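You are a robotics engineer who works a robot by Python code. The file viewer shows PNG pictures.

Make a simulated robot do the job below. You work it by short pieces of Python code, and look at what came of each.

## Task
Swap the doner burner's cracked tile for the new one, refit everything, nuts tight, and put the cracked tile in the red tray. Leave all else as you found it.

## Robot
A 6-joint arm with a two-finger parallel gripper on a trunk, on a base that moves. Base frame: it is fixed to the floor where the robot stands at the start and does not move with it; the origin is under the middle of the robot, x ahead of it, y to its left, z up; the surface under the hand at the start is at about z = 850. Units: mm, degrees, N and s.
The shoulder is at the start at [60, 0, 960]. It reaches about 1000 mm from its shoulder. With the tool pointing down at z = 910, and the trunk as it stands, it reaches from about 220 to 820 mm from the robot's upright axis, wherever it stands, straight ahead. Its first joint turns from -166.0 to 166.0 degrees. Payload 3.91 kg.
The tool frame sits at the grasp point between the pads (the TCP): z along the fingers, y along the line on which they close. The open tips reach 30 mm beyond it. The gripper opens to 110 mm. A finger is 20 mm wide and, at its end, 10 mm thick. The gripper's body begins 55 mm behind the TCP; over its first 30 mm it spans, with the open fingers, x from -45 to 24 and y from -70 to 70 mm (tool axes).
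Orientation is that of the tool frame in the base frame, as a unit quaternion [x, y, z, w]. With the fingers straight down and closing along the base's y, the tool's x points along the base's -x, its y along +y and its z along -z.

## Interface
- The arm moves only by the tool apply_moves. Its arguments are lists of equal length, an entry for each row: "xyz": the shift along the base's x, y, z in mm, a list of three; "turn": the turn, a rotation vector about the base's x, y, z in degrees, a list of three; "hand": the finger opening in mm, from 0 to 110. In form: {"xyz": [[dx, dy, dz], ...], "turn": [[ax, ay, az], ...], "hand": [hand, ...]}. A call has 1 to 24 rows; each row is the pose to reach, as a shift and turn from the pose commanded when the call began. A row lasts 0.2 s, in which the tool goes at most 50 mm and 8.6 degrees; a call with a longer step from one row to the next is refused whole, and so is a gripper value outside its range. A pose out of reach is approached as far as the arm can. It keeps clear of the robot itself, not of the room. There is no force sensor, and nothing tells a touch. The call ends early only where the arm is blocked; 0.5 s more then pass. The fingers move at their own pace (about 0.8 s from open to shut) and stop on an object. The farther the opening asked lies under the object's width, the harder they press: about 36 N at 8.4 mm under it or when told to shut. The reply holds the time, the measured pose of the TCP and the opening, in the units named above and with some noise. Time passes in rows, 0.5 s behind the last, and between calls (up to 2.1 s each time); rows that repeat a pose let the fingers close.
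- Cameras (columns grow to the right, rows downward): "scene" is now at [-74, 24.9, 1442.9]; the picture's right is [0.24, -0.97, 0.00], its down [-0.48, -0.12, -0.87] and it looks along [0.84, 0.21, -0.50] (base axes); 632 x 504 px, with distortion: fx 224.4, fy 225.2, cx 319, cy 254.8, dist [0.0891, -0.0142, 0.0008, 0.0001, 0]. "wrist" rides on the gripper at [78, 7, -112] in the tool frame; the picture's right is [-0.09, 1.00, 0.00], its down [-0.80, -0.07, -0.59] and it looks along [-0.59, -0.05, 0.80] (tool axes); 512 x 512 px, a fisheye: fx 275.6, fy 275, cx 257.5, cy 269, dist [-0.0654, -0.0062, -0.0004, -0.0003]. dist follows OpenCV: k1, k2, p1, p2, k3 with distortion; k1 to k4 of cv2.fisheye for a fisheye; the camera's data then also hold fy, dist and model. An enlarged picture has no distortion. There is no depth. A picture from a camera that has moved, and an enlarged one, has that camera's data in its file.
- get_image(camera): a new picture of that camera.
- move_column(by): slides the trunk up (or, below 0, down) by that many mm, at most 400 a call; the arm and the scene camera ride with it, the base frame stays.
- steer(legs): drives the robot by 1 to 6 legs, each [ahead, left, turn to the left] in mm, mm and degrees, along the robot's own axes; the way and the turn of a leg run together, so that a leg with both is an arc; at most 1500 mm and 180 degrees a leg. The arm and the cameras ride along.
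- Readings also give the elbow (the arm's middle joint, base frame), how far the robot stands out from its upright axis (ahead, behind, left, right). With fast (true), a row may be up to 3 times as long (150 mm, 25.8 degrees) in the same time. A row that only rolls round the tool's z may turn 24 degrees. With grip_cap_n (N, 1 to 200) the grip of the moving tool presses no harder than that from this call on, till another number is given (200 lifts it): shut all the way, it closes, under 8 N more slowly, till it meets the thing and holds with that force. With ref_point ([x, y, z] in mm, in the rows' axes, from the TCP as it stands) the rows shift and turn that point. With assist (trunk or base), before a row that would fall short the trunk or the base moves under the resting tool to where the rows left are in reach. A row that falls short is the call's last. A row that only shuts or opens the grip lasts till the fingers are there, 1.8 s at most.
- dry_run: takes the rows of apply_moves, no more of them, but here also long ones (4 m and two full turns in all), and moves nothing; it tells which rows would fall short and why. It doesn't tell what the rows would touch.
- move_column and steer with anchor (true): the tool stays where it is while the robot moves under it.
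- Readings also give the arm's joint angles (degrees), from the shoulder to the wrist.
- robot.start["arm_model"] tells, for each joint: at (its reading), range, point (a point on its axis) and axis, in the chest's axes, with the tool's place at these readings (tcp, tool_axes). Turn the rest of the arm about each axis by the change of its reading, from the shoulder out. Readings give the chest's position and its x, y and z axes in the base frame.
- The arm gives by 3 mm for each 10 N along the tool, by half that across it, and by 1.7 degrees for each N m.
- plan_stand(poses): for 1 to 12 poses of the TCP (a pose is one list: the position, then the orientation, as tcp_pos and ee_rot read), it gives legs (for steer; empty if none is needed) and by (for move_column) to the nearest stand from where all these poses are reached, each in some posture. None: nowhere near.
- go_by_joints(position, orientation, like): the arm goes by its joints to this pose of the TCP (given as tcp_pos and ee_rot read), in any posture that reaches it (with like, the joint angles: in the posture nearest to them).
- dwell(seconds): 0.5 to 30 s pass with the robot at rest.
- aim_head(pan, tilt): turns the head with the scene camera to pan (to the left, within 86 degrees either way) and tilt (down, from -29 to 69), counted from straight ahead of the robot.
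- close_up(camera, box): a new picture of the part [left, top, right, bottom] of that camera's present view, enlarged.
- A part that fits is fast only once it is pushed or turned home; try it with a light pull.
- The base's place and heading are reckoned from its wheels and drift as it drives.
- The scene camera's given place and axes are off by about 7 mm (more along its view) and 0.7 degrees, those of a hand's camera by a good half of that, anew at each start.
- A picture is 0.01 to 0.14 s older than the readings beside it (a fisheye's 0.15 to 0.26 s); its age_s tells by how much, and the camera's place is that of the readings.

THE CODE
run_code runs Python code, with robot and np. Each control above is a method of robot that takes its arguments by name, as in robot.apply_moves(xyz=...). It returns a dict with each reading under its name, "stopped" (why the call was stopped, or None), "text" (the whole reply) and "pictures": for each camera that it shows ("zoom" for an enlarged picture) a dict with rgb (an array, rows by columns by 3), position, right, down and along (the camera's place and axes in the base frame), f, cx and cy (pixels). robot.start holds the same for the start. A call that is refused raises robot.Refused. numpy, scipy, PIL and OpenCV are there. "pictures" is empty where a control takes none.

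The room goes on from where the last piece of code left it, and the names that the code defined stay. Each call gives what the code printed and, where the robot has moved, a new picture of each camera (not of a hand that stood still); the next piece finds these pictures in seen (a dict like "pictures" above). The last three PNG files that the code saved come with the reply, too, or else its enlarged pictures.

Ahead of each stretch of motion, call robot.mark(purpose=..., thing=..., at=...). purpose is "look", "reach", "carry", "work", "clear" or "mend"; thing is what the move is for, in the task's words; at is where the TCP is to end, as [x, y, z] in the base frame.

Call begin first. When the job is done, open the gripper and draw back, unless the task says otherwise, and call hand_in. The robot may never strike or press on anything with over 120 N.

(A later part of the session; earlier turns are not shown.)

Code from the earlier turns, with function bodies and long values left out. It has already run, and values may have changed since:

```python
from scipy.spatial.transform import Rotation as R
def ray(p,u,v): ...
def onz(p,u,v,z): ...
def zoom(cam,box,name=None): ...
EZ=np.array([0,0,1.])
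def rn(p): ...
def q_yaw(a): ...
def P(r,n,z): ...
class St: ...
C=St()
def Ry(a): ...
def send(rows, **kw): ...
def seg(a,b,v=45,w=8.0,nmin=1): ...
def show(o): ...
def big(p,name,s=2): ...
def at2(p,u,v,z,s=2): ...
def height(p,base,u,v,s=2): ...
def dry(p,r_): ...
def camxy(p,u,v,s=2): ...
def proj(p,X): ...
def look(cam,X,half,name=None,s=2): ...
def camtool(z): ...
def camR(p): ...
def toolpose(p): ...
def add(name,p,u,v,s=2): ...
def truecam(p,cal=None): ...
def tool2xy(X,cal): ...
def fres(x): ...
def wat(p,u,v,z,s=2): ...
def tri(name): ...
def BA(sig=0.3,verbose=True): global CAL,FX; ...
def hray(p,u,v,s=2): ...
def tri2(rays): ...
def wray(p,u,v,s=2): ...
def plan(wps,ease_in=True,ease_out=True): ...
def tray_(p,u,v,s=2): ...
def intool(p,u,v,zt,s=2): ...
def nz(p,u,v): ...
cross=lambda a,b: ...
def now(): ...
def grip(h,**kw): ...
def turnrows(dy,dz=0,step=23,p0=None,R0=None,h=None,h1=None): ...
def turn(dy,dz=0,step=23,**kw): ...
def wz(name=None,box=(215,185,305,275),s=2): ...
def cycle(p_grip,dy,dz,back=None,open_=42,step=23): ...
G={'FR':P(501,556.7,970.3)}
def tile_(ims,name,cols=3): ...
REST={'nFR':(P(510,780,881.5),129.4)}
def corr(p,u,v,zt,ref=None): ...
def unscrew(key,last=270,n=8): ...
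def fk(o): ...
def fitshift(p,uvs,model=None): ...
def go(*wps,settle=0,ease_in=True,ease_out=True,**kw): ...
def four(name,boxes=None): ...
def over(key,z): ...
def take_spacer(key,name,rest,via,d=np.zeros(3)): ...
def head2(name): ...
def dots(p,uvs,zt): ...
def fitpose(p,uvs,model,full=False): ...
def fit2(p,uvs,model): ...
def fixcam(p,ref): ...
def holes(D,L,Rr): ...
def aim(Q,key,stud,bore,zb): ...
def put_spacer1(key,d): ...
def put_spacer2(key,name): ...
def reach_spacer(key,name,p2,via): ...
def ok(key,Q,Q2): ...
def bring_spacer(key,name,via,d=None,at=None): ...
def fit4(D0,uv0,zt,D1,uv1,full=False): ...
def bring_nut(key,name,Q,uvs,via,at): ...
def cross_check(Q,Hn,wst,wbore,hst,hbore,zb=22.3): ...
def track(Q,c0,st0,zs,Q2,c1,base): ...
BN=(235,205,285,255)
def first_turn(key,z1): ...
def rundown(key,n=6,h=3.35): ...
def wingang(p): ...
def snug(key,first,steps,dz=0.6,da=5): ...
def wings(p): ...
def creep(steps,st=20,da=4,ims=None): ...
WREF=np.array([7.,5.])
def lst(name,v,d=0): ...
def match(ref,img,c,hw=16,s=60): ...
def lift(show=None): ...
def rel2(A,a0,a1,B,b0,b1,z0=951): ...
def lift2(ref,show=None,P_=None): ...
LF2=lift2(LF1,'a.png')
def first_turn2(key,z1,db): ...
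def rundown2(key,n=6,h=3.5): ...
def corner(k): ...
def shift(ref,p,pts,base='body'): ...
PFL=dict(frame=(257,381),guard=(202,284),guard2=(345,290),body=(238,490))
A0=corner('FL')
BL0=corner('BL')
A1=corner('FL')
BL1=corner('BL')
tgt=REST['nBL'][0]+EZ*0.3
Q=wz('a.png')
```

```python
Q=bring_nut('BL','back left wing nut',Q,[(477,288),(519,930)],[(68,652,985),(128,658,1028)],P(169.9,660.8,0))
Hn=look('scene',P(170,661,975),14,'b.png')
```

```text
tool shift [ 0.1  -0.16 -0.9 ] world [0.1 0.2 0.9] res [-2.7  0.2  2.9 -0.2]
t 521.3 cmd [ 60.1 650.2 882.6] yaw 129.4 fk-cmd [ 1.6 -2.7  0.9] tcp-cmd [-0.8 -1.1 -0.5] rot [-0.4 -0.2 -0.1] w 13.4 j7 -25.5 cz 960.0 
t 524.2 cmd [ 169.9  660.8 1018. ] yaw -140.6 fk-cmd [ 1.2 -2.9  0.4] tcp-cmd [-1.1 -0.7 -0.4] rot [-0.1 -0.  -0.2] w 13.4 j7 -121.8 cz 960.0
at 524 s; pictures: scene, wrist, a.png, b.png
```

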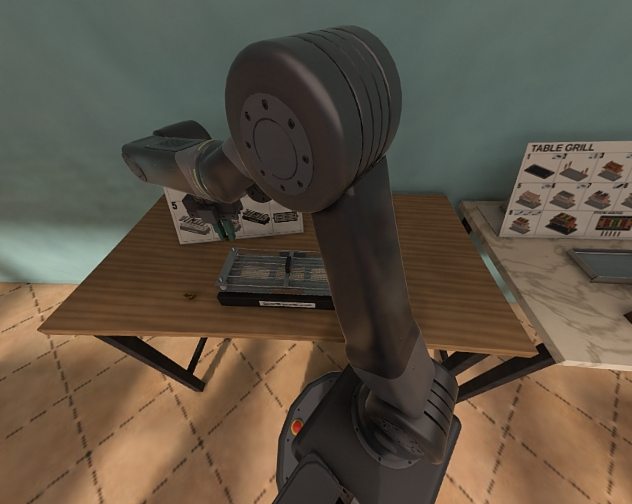

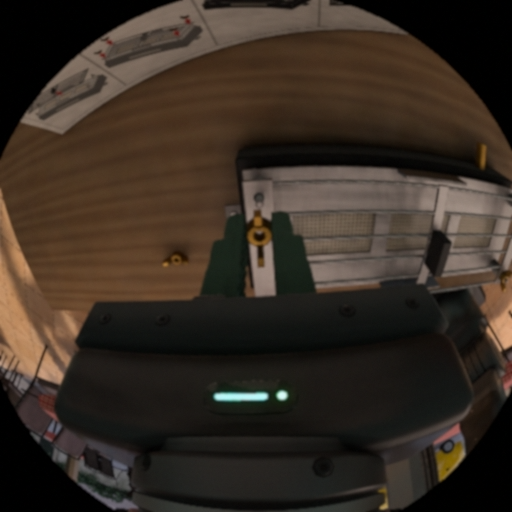

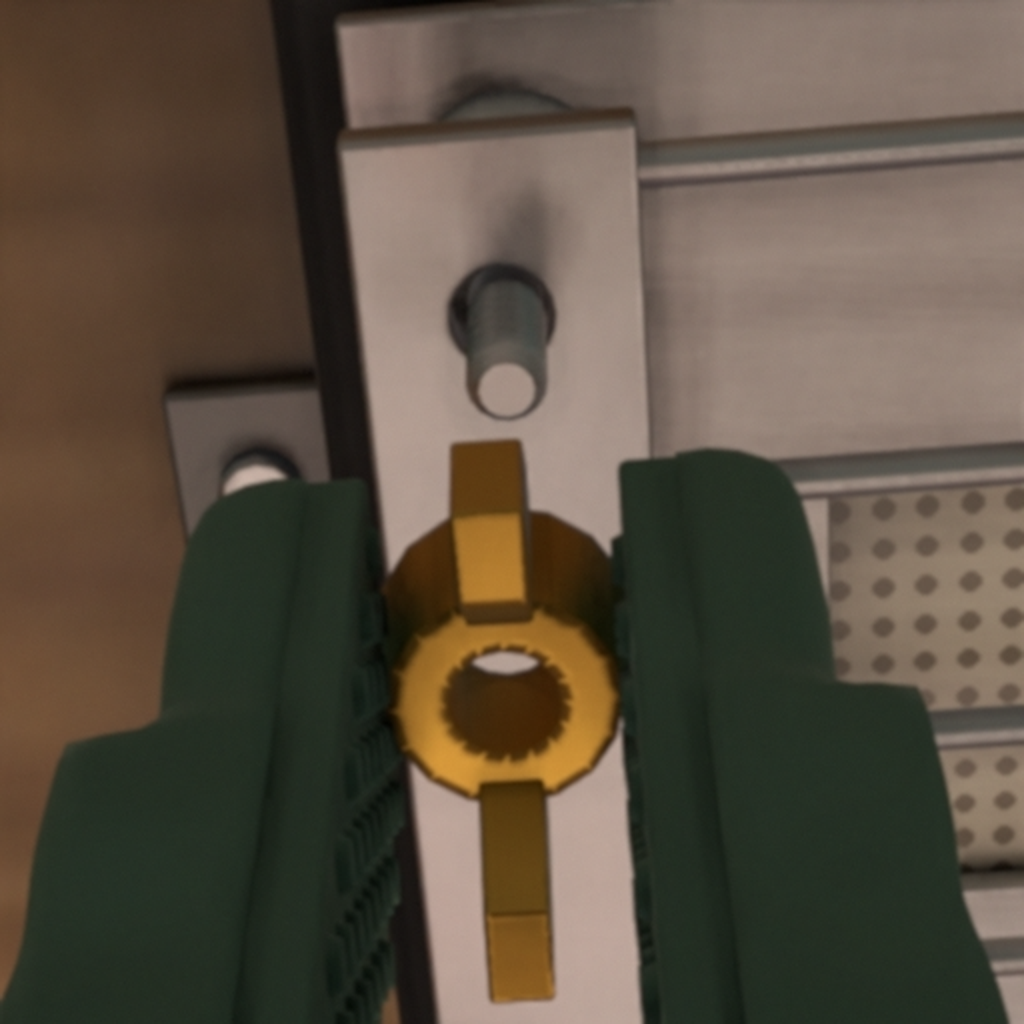

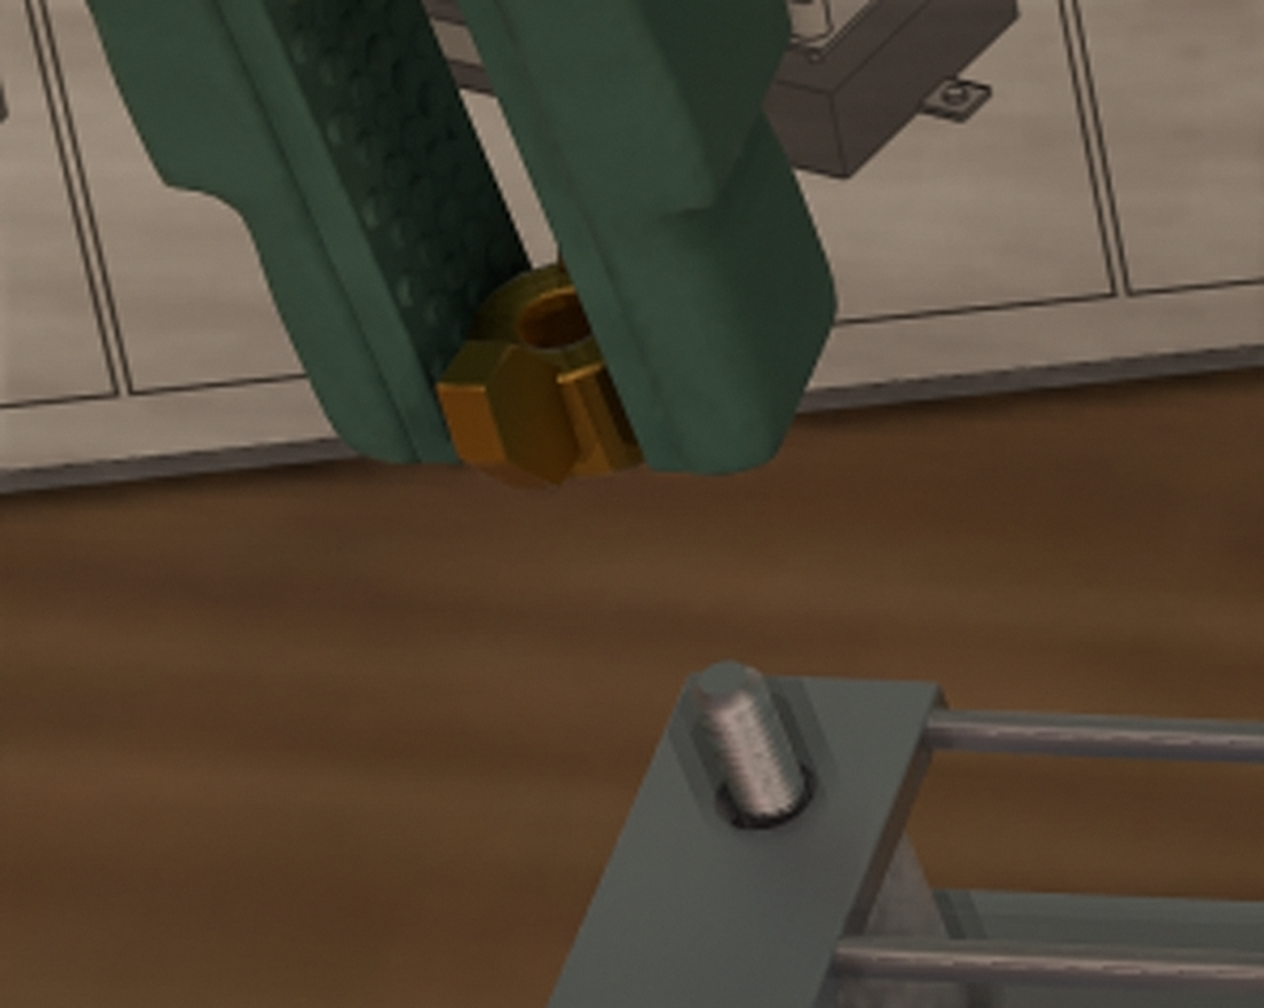

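```python
b=intool(Q,506,702,22.3);print(intool(Q,506,389,66.3),b)
e,dz=cross_check(Q,Hn,(506,389),(506,702),(722,680),(560,318))
print(rn(e))
if np.linalg.norm(e)<3 and 41<dz<47:
    p1=C.p+e+P(0,-0.5,0);p1[2]=986.5
    go(dict(p=p1+EZ*6,v=18),dict(p=p1,v=6),settle=2)
    Q2=wz('a.png',box=(210,170,310,270));Hn2=look('scene',P(170,661,955),14,'b.png')
```

```text
[-0.9898285   0.13705717 66.3       ] [-1.53888121 -0.11355756 22.3       ]
miss 0.16 dz 42.4 wrist [  0.3   1.2 -42.4] head [  0.5   1.2 -42.4]
[0.4 1.2 0. ]
t 525.9 cmd [170.3 661.5 986.5] yaw -140.6 fk-cmd [ 1.  -2.6  0.7] tcp-cmd [-1.5 -0.1 -2.9] rot [-0.1 -0.  -0.2] w 13.4 j7 -121.8 cz 960.0
at 526 s; pictures: scene, wrist, a.png, b.png
```

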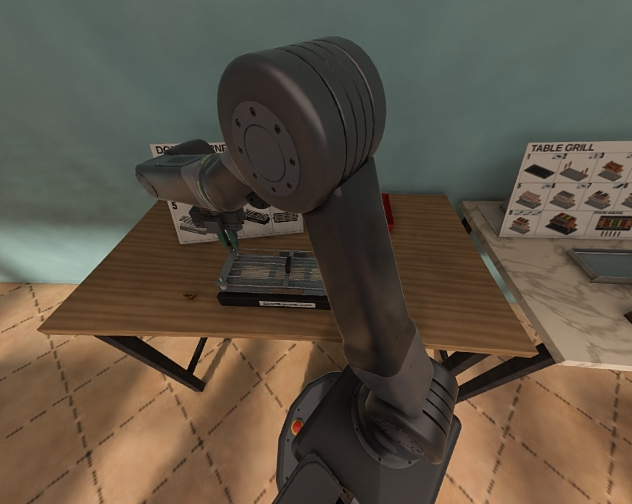

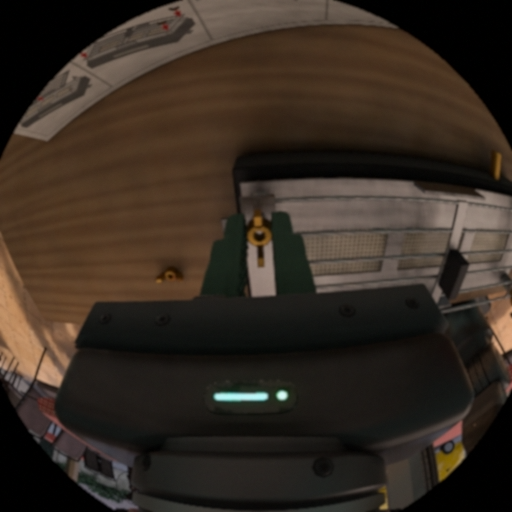

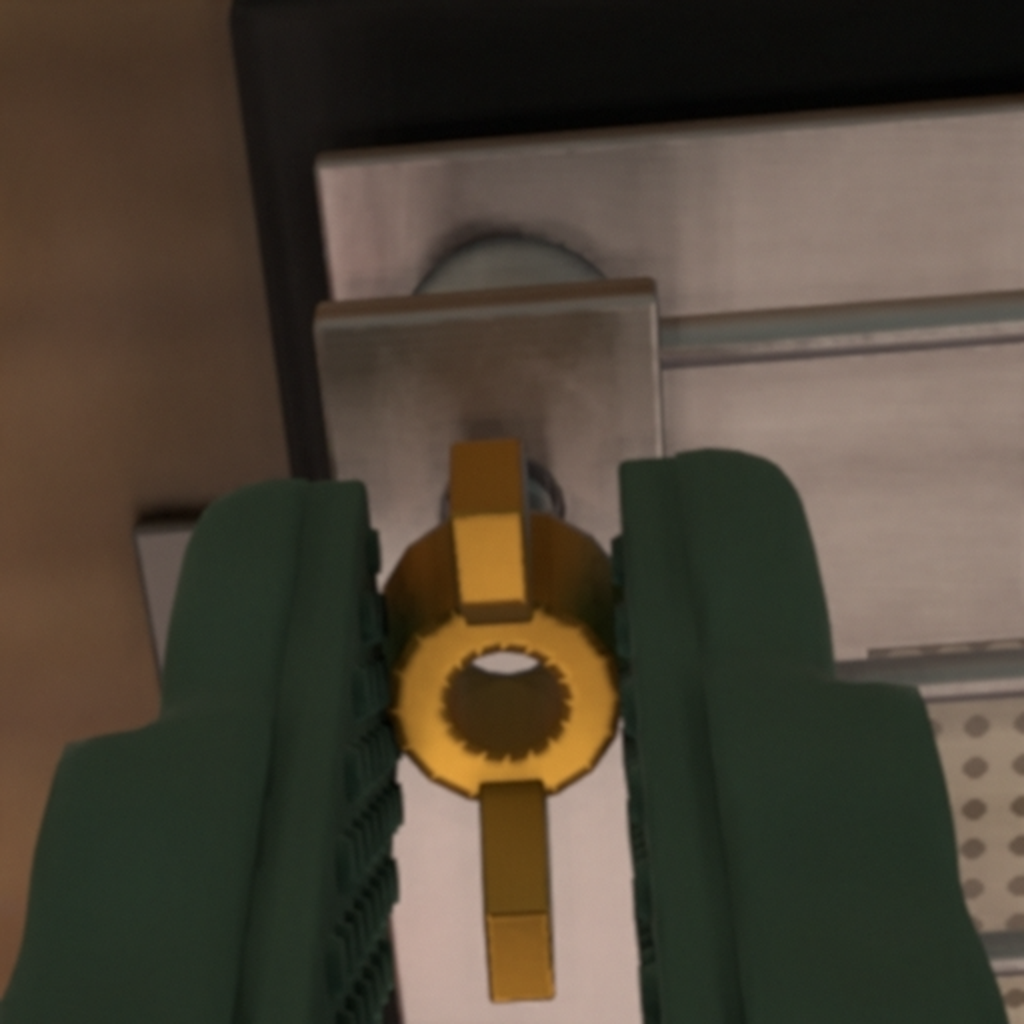

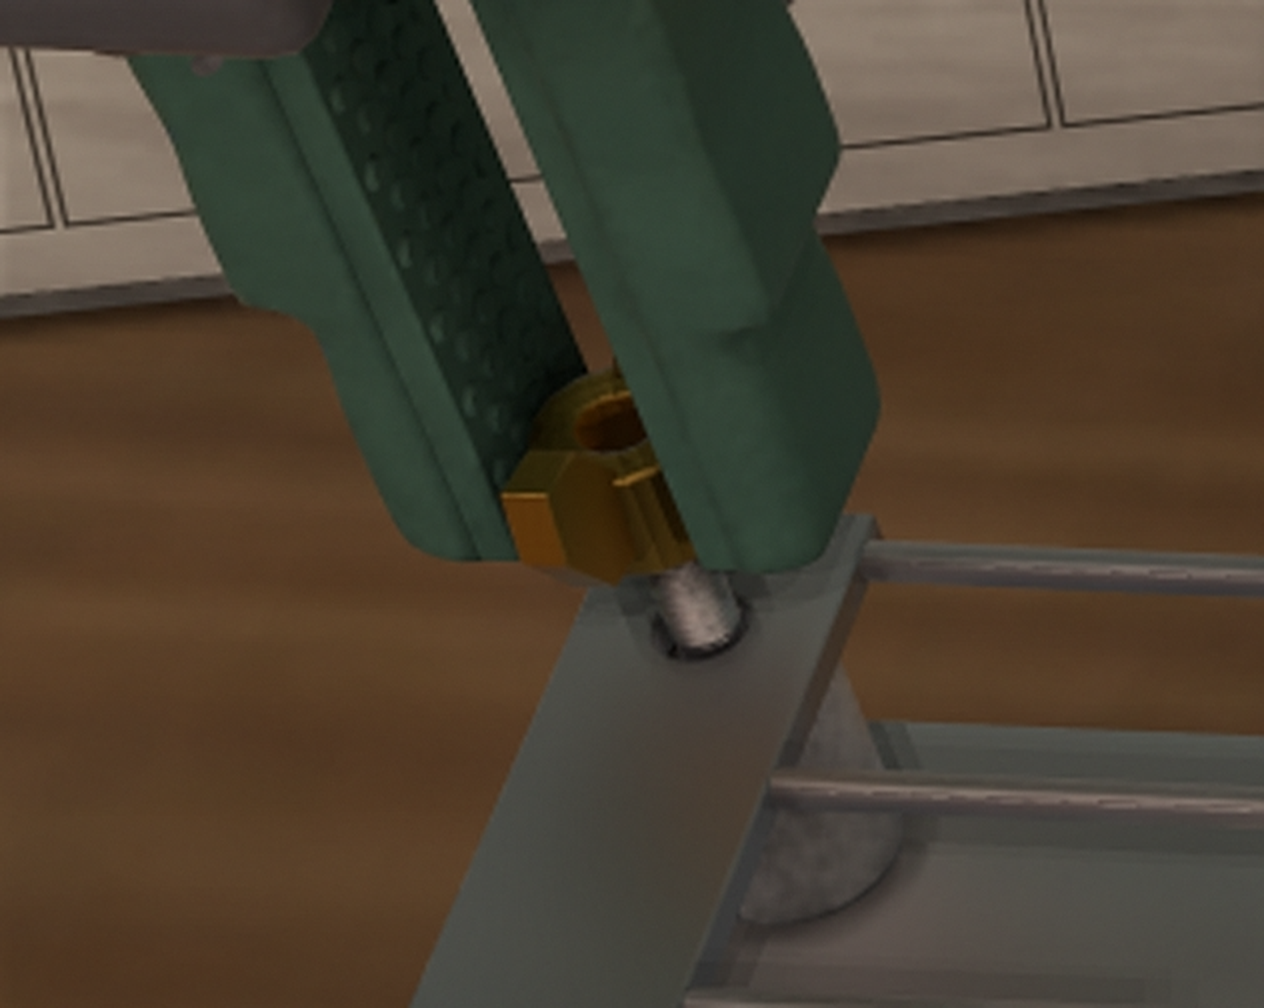

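```python
d,gap=track(Q,[(340,149),(635,124)],(506,389),65.3,Q2,[(315,321),(656,292)],np.array([b[0],b[1],31.8]))
eh=at2(Hn2,655,511,953)-at2(Hn2,620,422,953+9.5+gap);print('head',rn(eh))
e=(d+eh)/2;e[2]=0;print(rn(e))
if np.linalg.norm((d-eh)[:2])<1.6 and np.linalg.norm(e)<2:
    p1=C.p+e
    go(dict(p=p1-EZ*1.0,v=2),dict(p=p1-EZ*7,v=3),settle=1)
    Q3=wz('a.png',box=(210,170,310,270))
```

```text
shift [ -0.31  -0.13 -31.86] fk dz -31.3 stud [-0.87  0.04 33.44] gap 1.6 move [0.2 0.7 0. ] [ 0.5 -0.7 -0.5  0.6 -0.8]
head [ -0.5   0.6 -11.1]
[-0.2  0.6  0. ]
t 527.4 cmd [170.1 662.2 979.5] yaw -140.6 fk-cmd [ 1.3 -2.2  1.7] tcp-cmd [-1.7  0.  -1.2] rot [-0.1 -0.  -0.2] w 13.4 j7 -121.9 cz 960.0
at 527 s; pictures: scene, wrist, a.png
```

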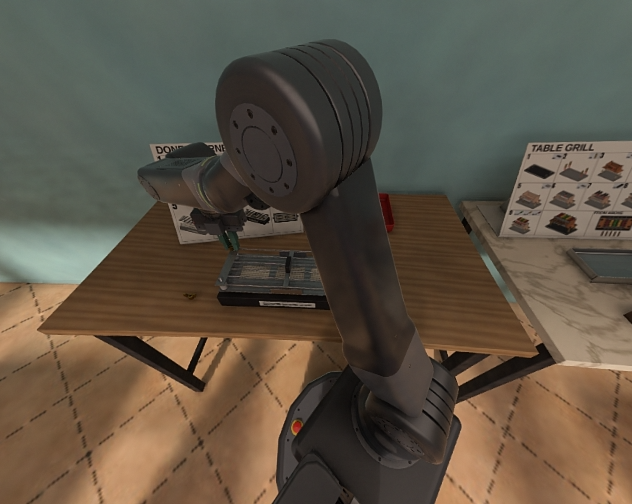

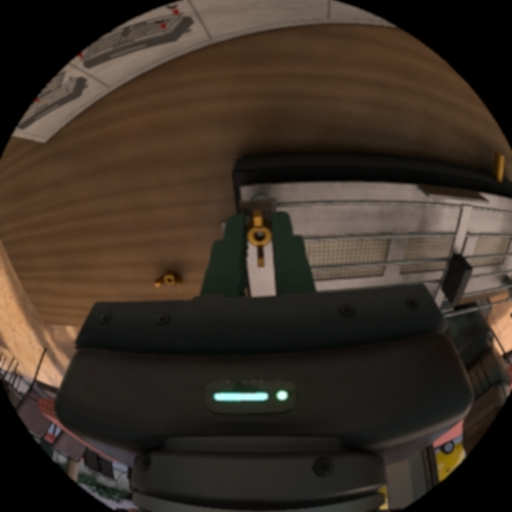

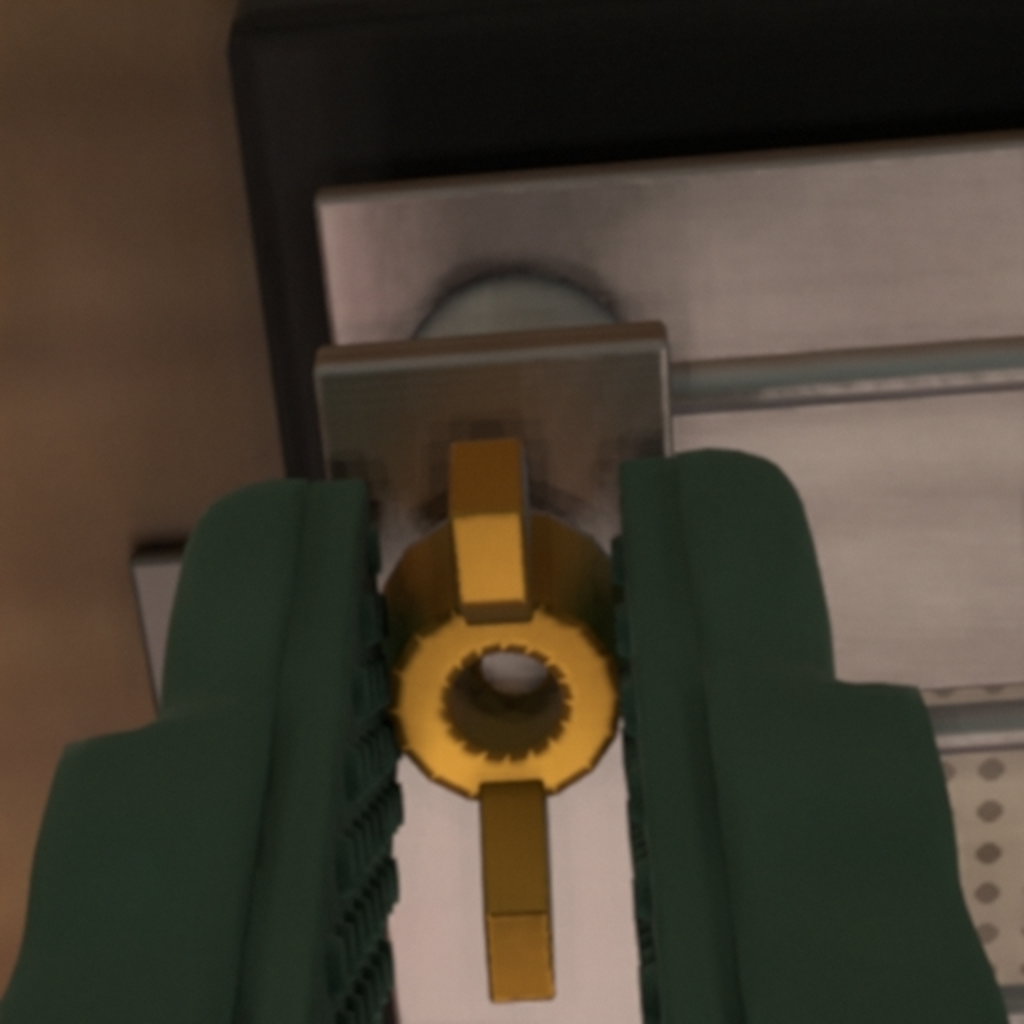

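```python
p1=C.p+P(0.4,0,0);p1[2]=972.2
go(dict(p=p1,v=4),settle=1)
U0=wz(box=(225,200,295,270))
robot.mark(purpose='work',thing='back left wing nut',at=[float(x) for x in G['BL']])
first_turn2('BL',971.6,(-1.4,0))
U1=wz(box=(225,200,295,270))
tile_([U0['rgb'],U1['rgb']],'a.png',2)
```

```text
t 528.7 cmd [170.5 662.2 972.2] yaw -140.6 fk-cmd [ 0.8 -2.2  3.3] tcp-cmd [-2.5  1.2  1.2] rot [ 0.1  0.  -0.4] w 13.3 j7 -122.0 cz 959.5 
t 532.0 cmd [168.8 661.5 971.6] yaw -50.6 fk-cmd [ 1.1 -2.3  3.9] tcp-cmd [-1.4 -0.5  1.5] rot [-0.2  0.2  0. ] w 13.3 j7 147.7 cz 959.4
at 532 s; pictures: scene, wrist, a.png
```

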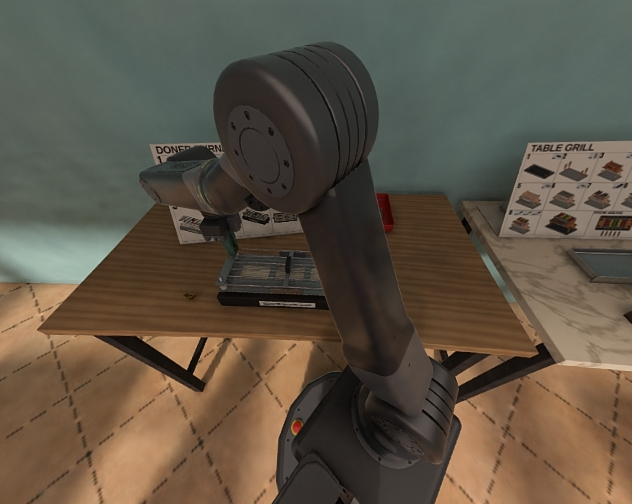

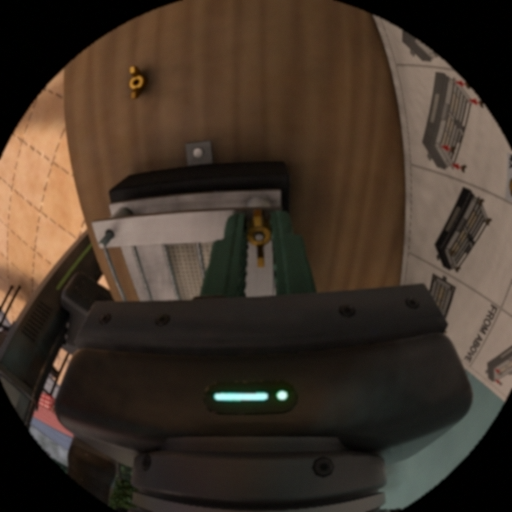

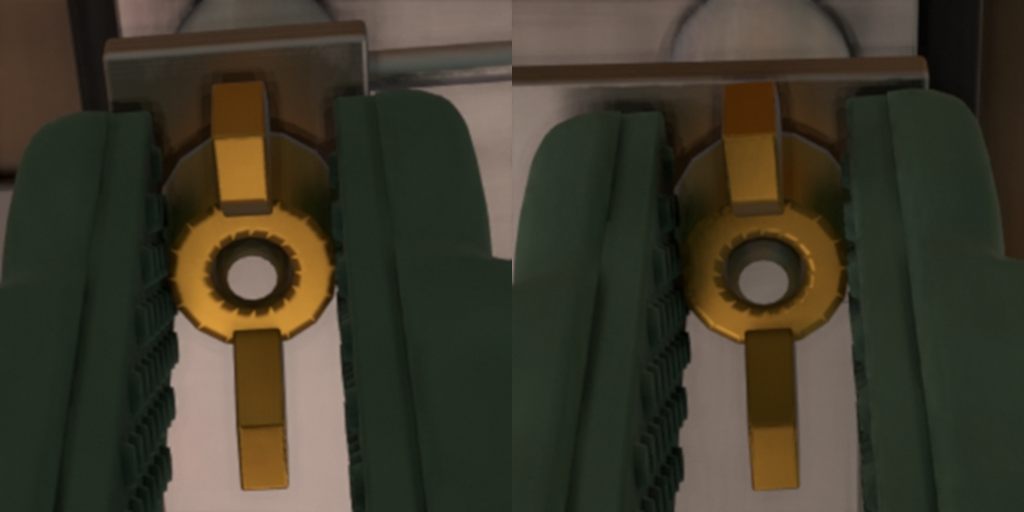

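```python
rundown2('BL')
q=wz('b.png')
```

```text
t 538.4 cmd [170.2 661.5 973.2] yaw -50.6 fk-cmd [ 1.3 -2.2  1.9] tcp-cmd [-0.8 -0.1  1.1] rot [ 0.   0.4 -0.3] w 13.3 j7 148.0 cz 959.4 
  wings [5.6 3.5]
t 544.2 cmd [170.2 661.5 972.7] yaw -50.6 fk-cmd [ 1.6 -2.7  1.3] tcp-cmd [-0.8 -1.2 -0.7] rot [-0.5  0.1 -0.2] w 13.3 j7 148.1 cz 959.4 
  wings [5.6 3.5]
t 550.0 cmd [170.2 661.5 972.2] yaw -50.6 fk-cmd [ 1.3 -2.5  0.9] tcp-cmd [-1.3  0.5 -1. ] rot [-0.4 -0.1 -0.3] w 13.4 j7 148.1 cz 959.4 
  wings [6.3 3.1]
t 555.6 cmd [170.2 661.5 971.7] yaw -50.6 fk-cmd [ 1.5 -2.6  1.2] tcp-cmd [-0.7 -0.8 -0.2] rot [-0.2  0.1 -0.2] w 13.4 j7 148.1 cz 959.3 
  wings [5.9 3.8]
t 561.1 cmd [170.2 661.5 971.2] yaw -50.6 fk-cmd [ 1.5 -2.4  1.1] tcp-cmd [-1.1 -0.1 -1.1] rot [-0.3  0.3  0.1] w 13.4 j7 147.7 cz 959.3 
  wings [6.3 3.8]
t 566.4 cmd [170.2 661.5 970.7] yaw -50.6 fk-cmd [ 0.7 -2.8  1.7] tcp-cmd [-0.8  0.3  0.4] rot [-0.2 -0.1  0.2] w 13.4 j7 147.9 cz 959.4 
  wings [6.3 3.8]
at 566 s; pictures: scene, wrist, a.png, b.png
```

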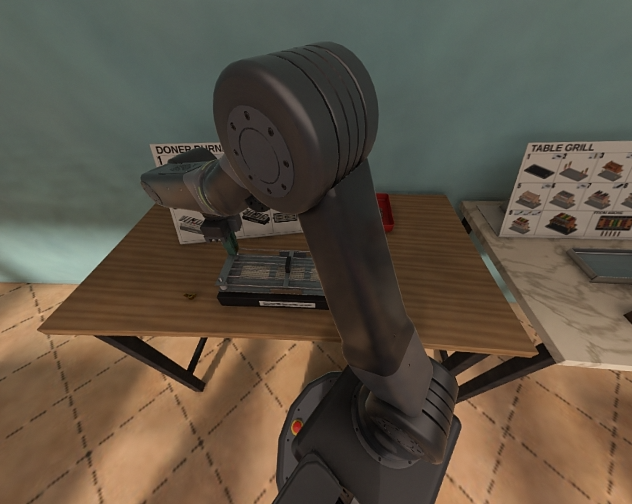

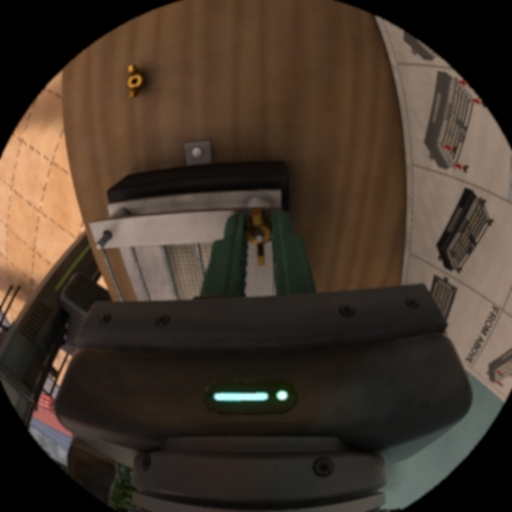

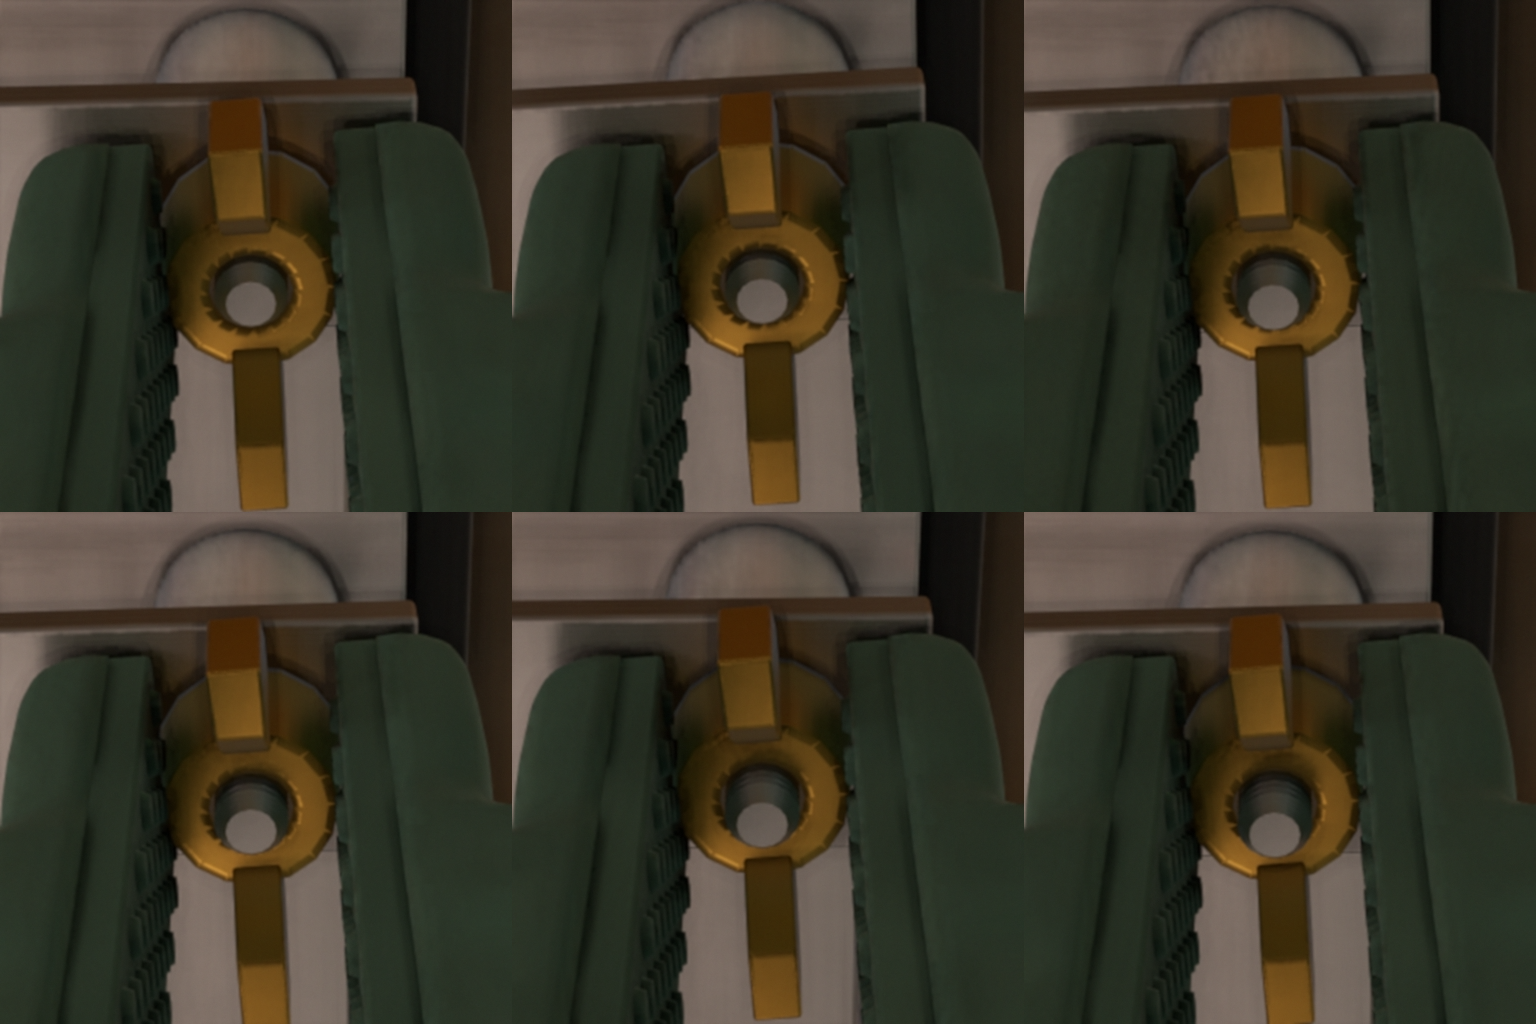

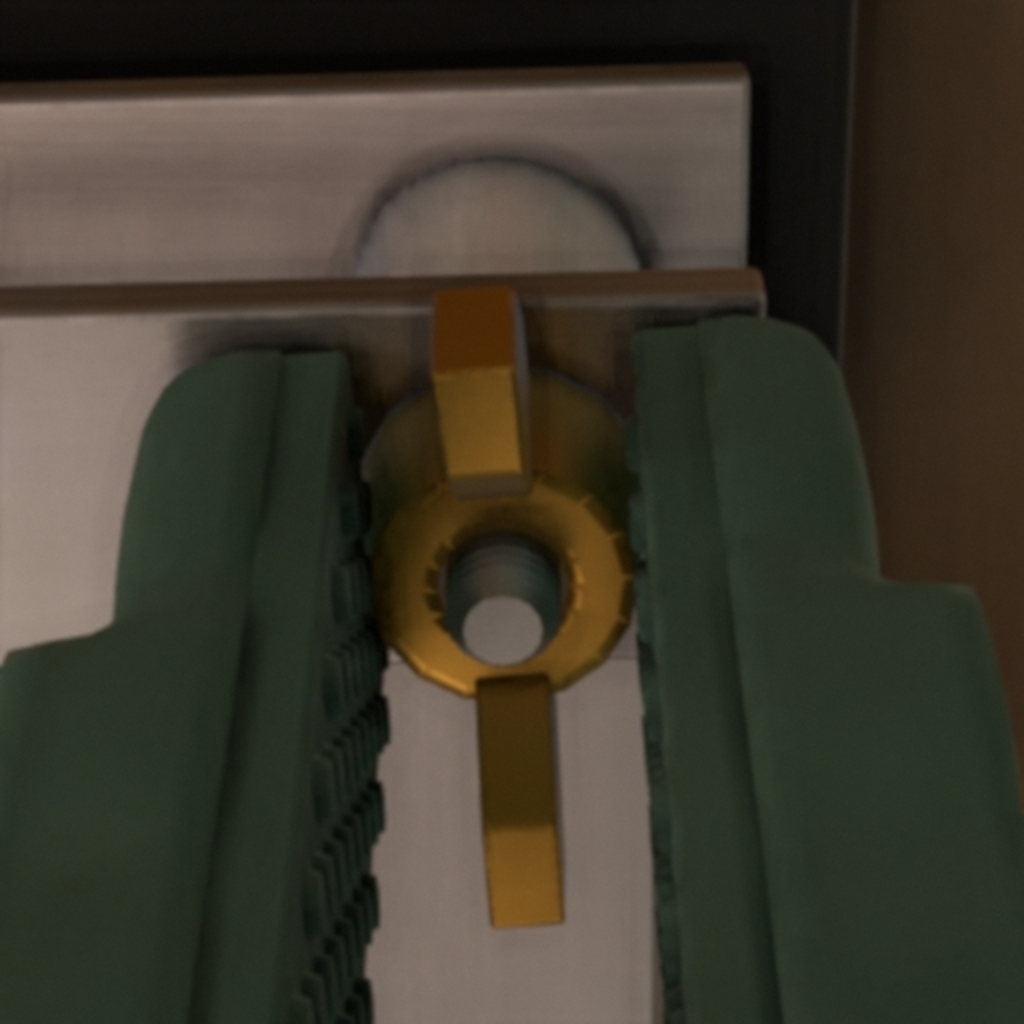

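```python
F0=corner('FL')
cycle(G['BL']+EZ*0.4,-110,-0.3,back=180)
q1=wz('a.png');print(wings(wz(box=BN)))
F1_=corner('FL');tile_([F0['rgb'],F1_['rgb']],'b.png',2)
```

```text
t 571.6 cmd [170.2 661.5 970.7] yaw 19.4 fk-cmd [ 1.2 -2.1  1. ] tcp-cmd [-1.1 -0.5 -0.6] rot [-0.5  0.   0.4] w 13.5 j7 77.6 cz 959.4 
[12.   6.9]
at 572 s; pictures: scene, wrist, a.png, b.png
```

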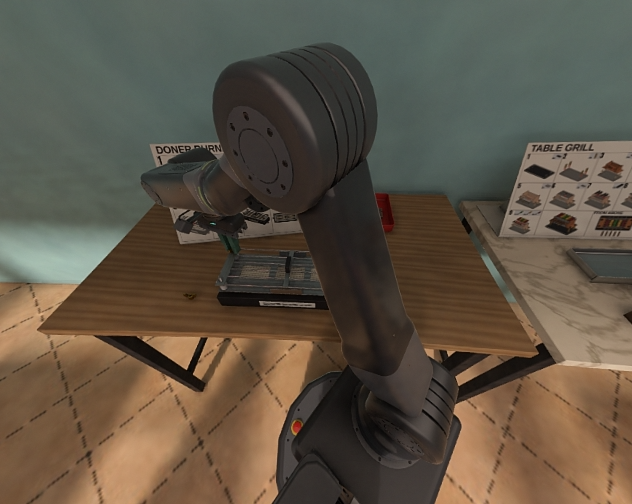

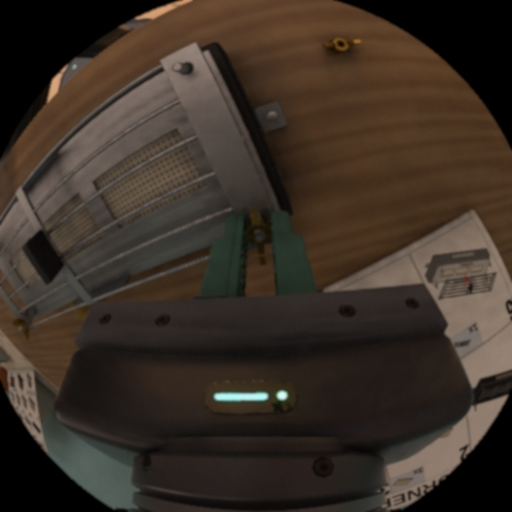

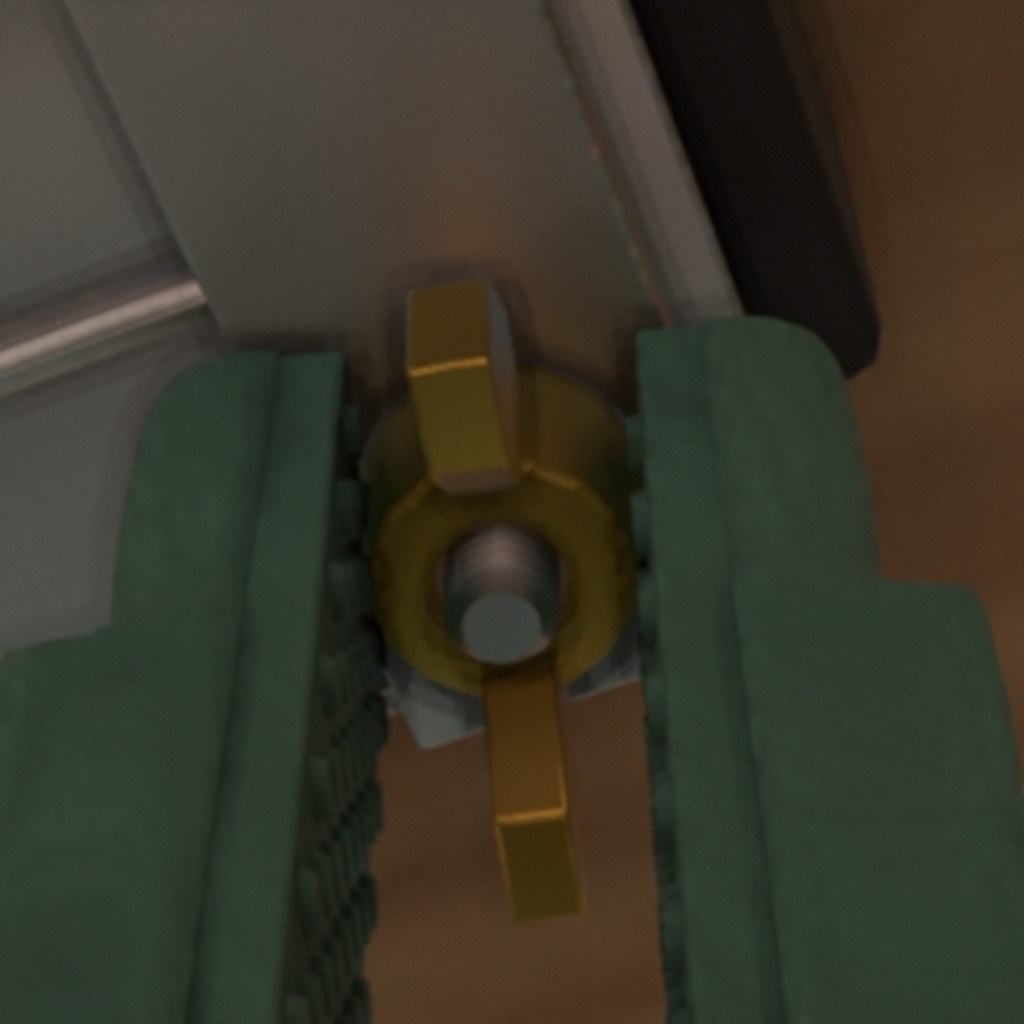

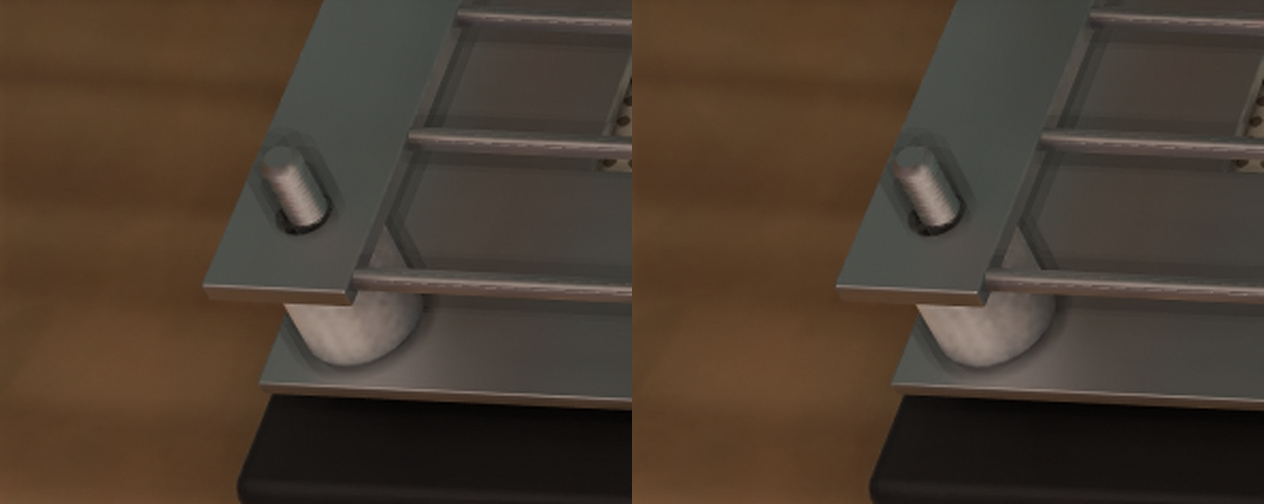

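```python
def nudge(a):
    send([(C.p,R.from_euler('z',-t*a,degrees=True)*C.R,4) for t in (.5,.95,1,1)]);now()
nudge(18)
q2=wz('a.png');print(wings(wz(box=BN)))
```

```text
t 572.4 cmd [170.2 661.5 970.7] yaw 1.4 fk-cmd [ 1.6 -2.   1.7] tcp-cmd [ 0.2  0.4 -0.5] rot [-0.2  0.2 -0. ] w 14.1 j7 95.7 cz 959.4 
[ nan 19.9]
at 572 s; pictures: scene, wrist, a.png
```

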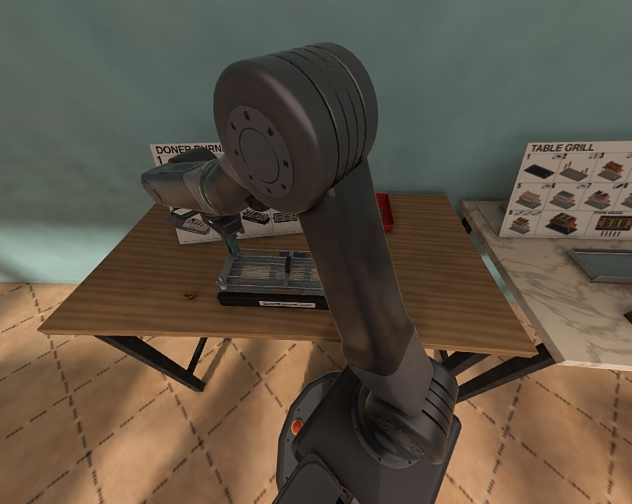

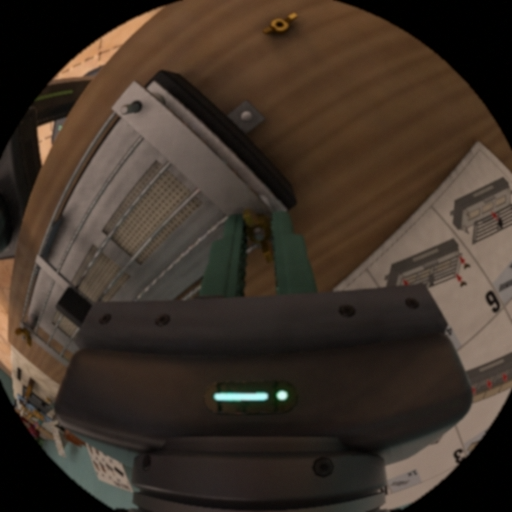

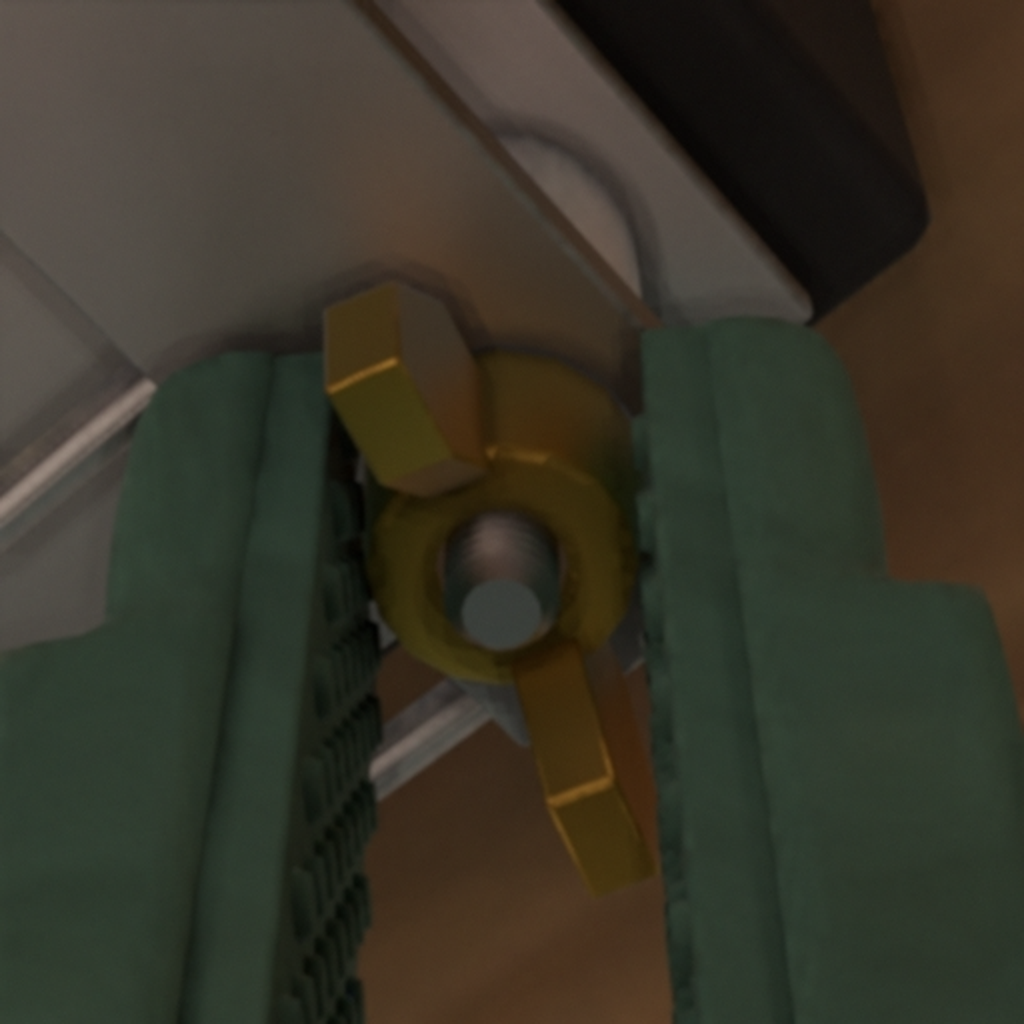

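```python
robot.mark(purpose='clear',thing='back left wing nut',at=[float(x) for x in C.p+EZ*35])
send([(C.p,C.R,42)])
tgt=REST['nFL'][0]+EZ*0.6;print(rn(tgt),REST['nFL'][1])
robot.mark(purpose='reach',thing='front left wing nut',at=[float(x) for x in tgt])
go(dict(p=C.p+EZ*32,v=28),dict(p=P(125,615,1010),R=Ry(55),w=18),dict(p=P(68,566,985),R=Ry(110),w=18),dict(p=P(60,560,925),R=Ry(129.4),w=15,v=35),dict(p=tgt,v=20),fast=True,settle=1)
Q=wz('a.png')
```

```text
[ 60.  560.  881.8] 129.4
t 576.3 cmd [ 60.  560.  881.8] yaw 129.4 fk-cmd [ 1.2 -2.2  1.9] tcp-cmd [-1.8  0.7  0.2] rot [-0.  -0.1 -0.1] w 42.2 j7 -17.7 cz 959.4
at 576 s; pictures: scene, wrist, a.png
```

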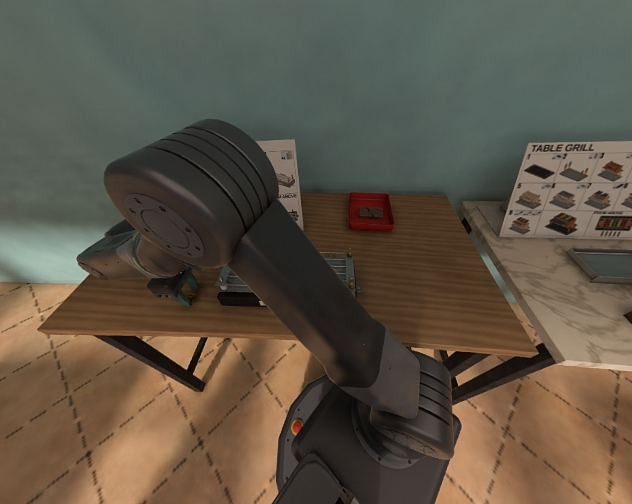

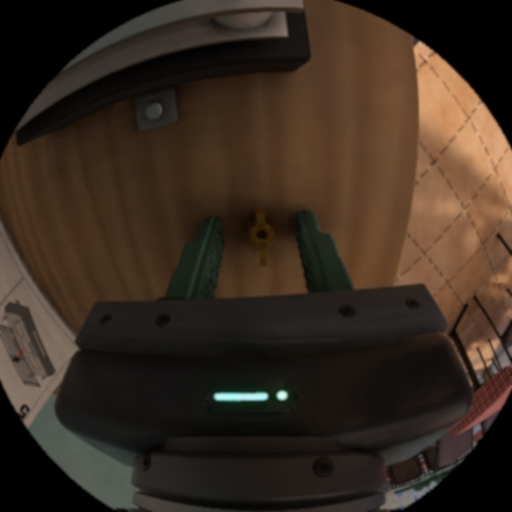

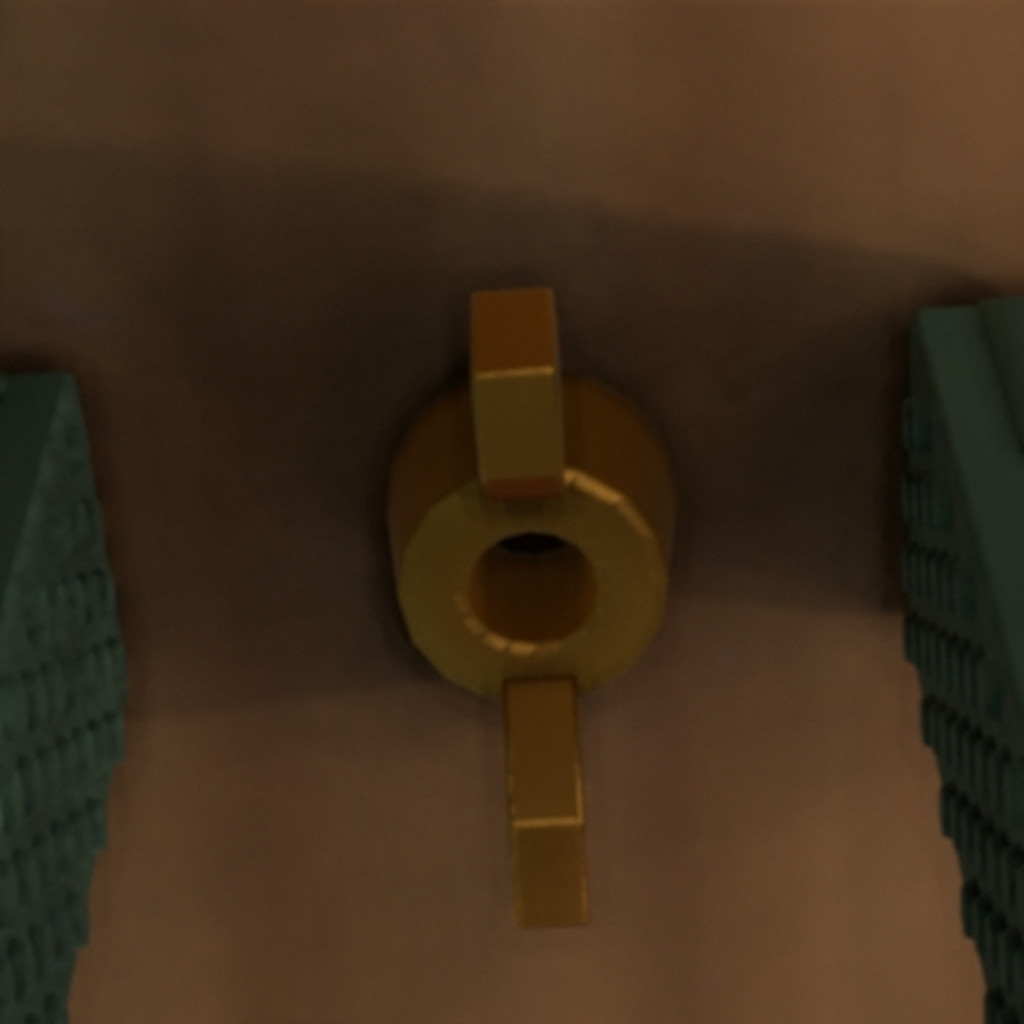

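```python
Q=bring_nut('FL','front left wing nut',Q,[(512,291),(553,926)],[(68,559,985),(128,558,1028)],P(170.3,557.5,0))
Hn=look('scene',P(170,557,975),14,'b.png')
```

```text
tool shift [-0.8   1.49  0.5 ] world [-0.8 -1.5 -0.5] res [-1.2  0.1  1.3 -0.1]
t 577.2 cmd [ 59.2 558.5 881.3] yaw 129.4 fk-cmd [ 1.5 -2.4  1.9] tcp-cmd [-0.7 -1.1 -0.1] rot [ 0.  -0.3 -0.1] w 13.5 j7 -17.4 cz 959.4 
t 580.1 cmd [ 170.3  557.5 1018. ] yaw -140.6 fk-cmd [-0.  -3.3  1.6] tcp-cmd [-0.8 -1.8 -0.1] rot [-0.  -0.3 -0.2] w 13.5 j7 -111.1 cz 959.4
at 580 s; pictures: scene, wrist, a.png, b.png
```

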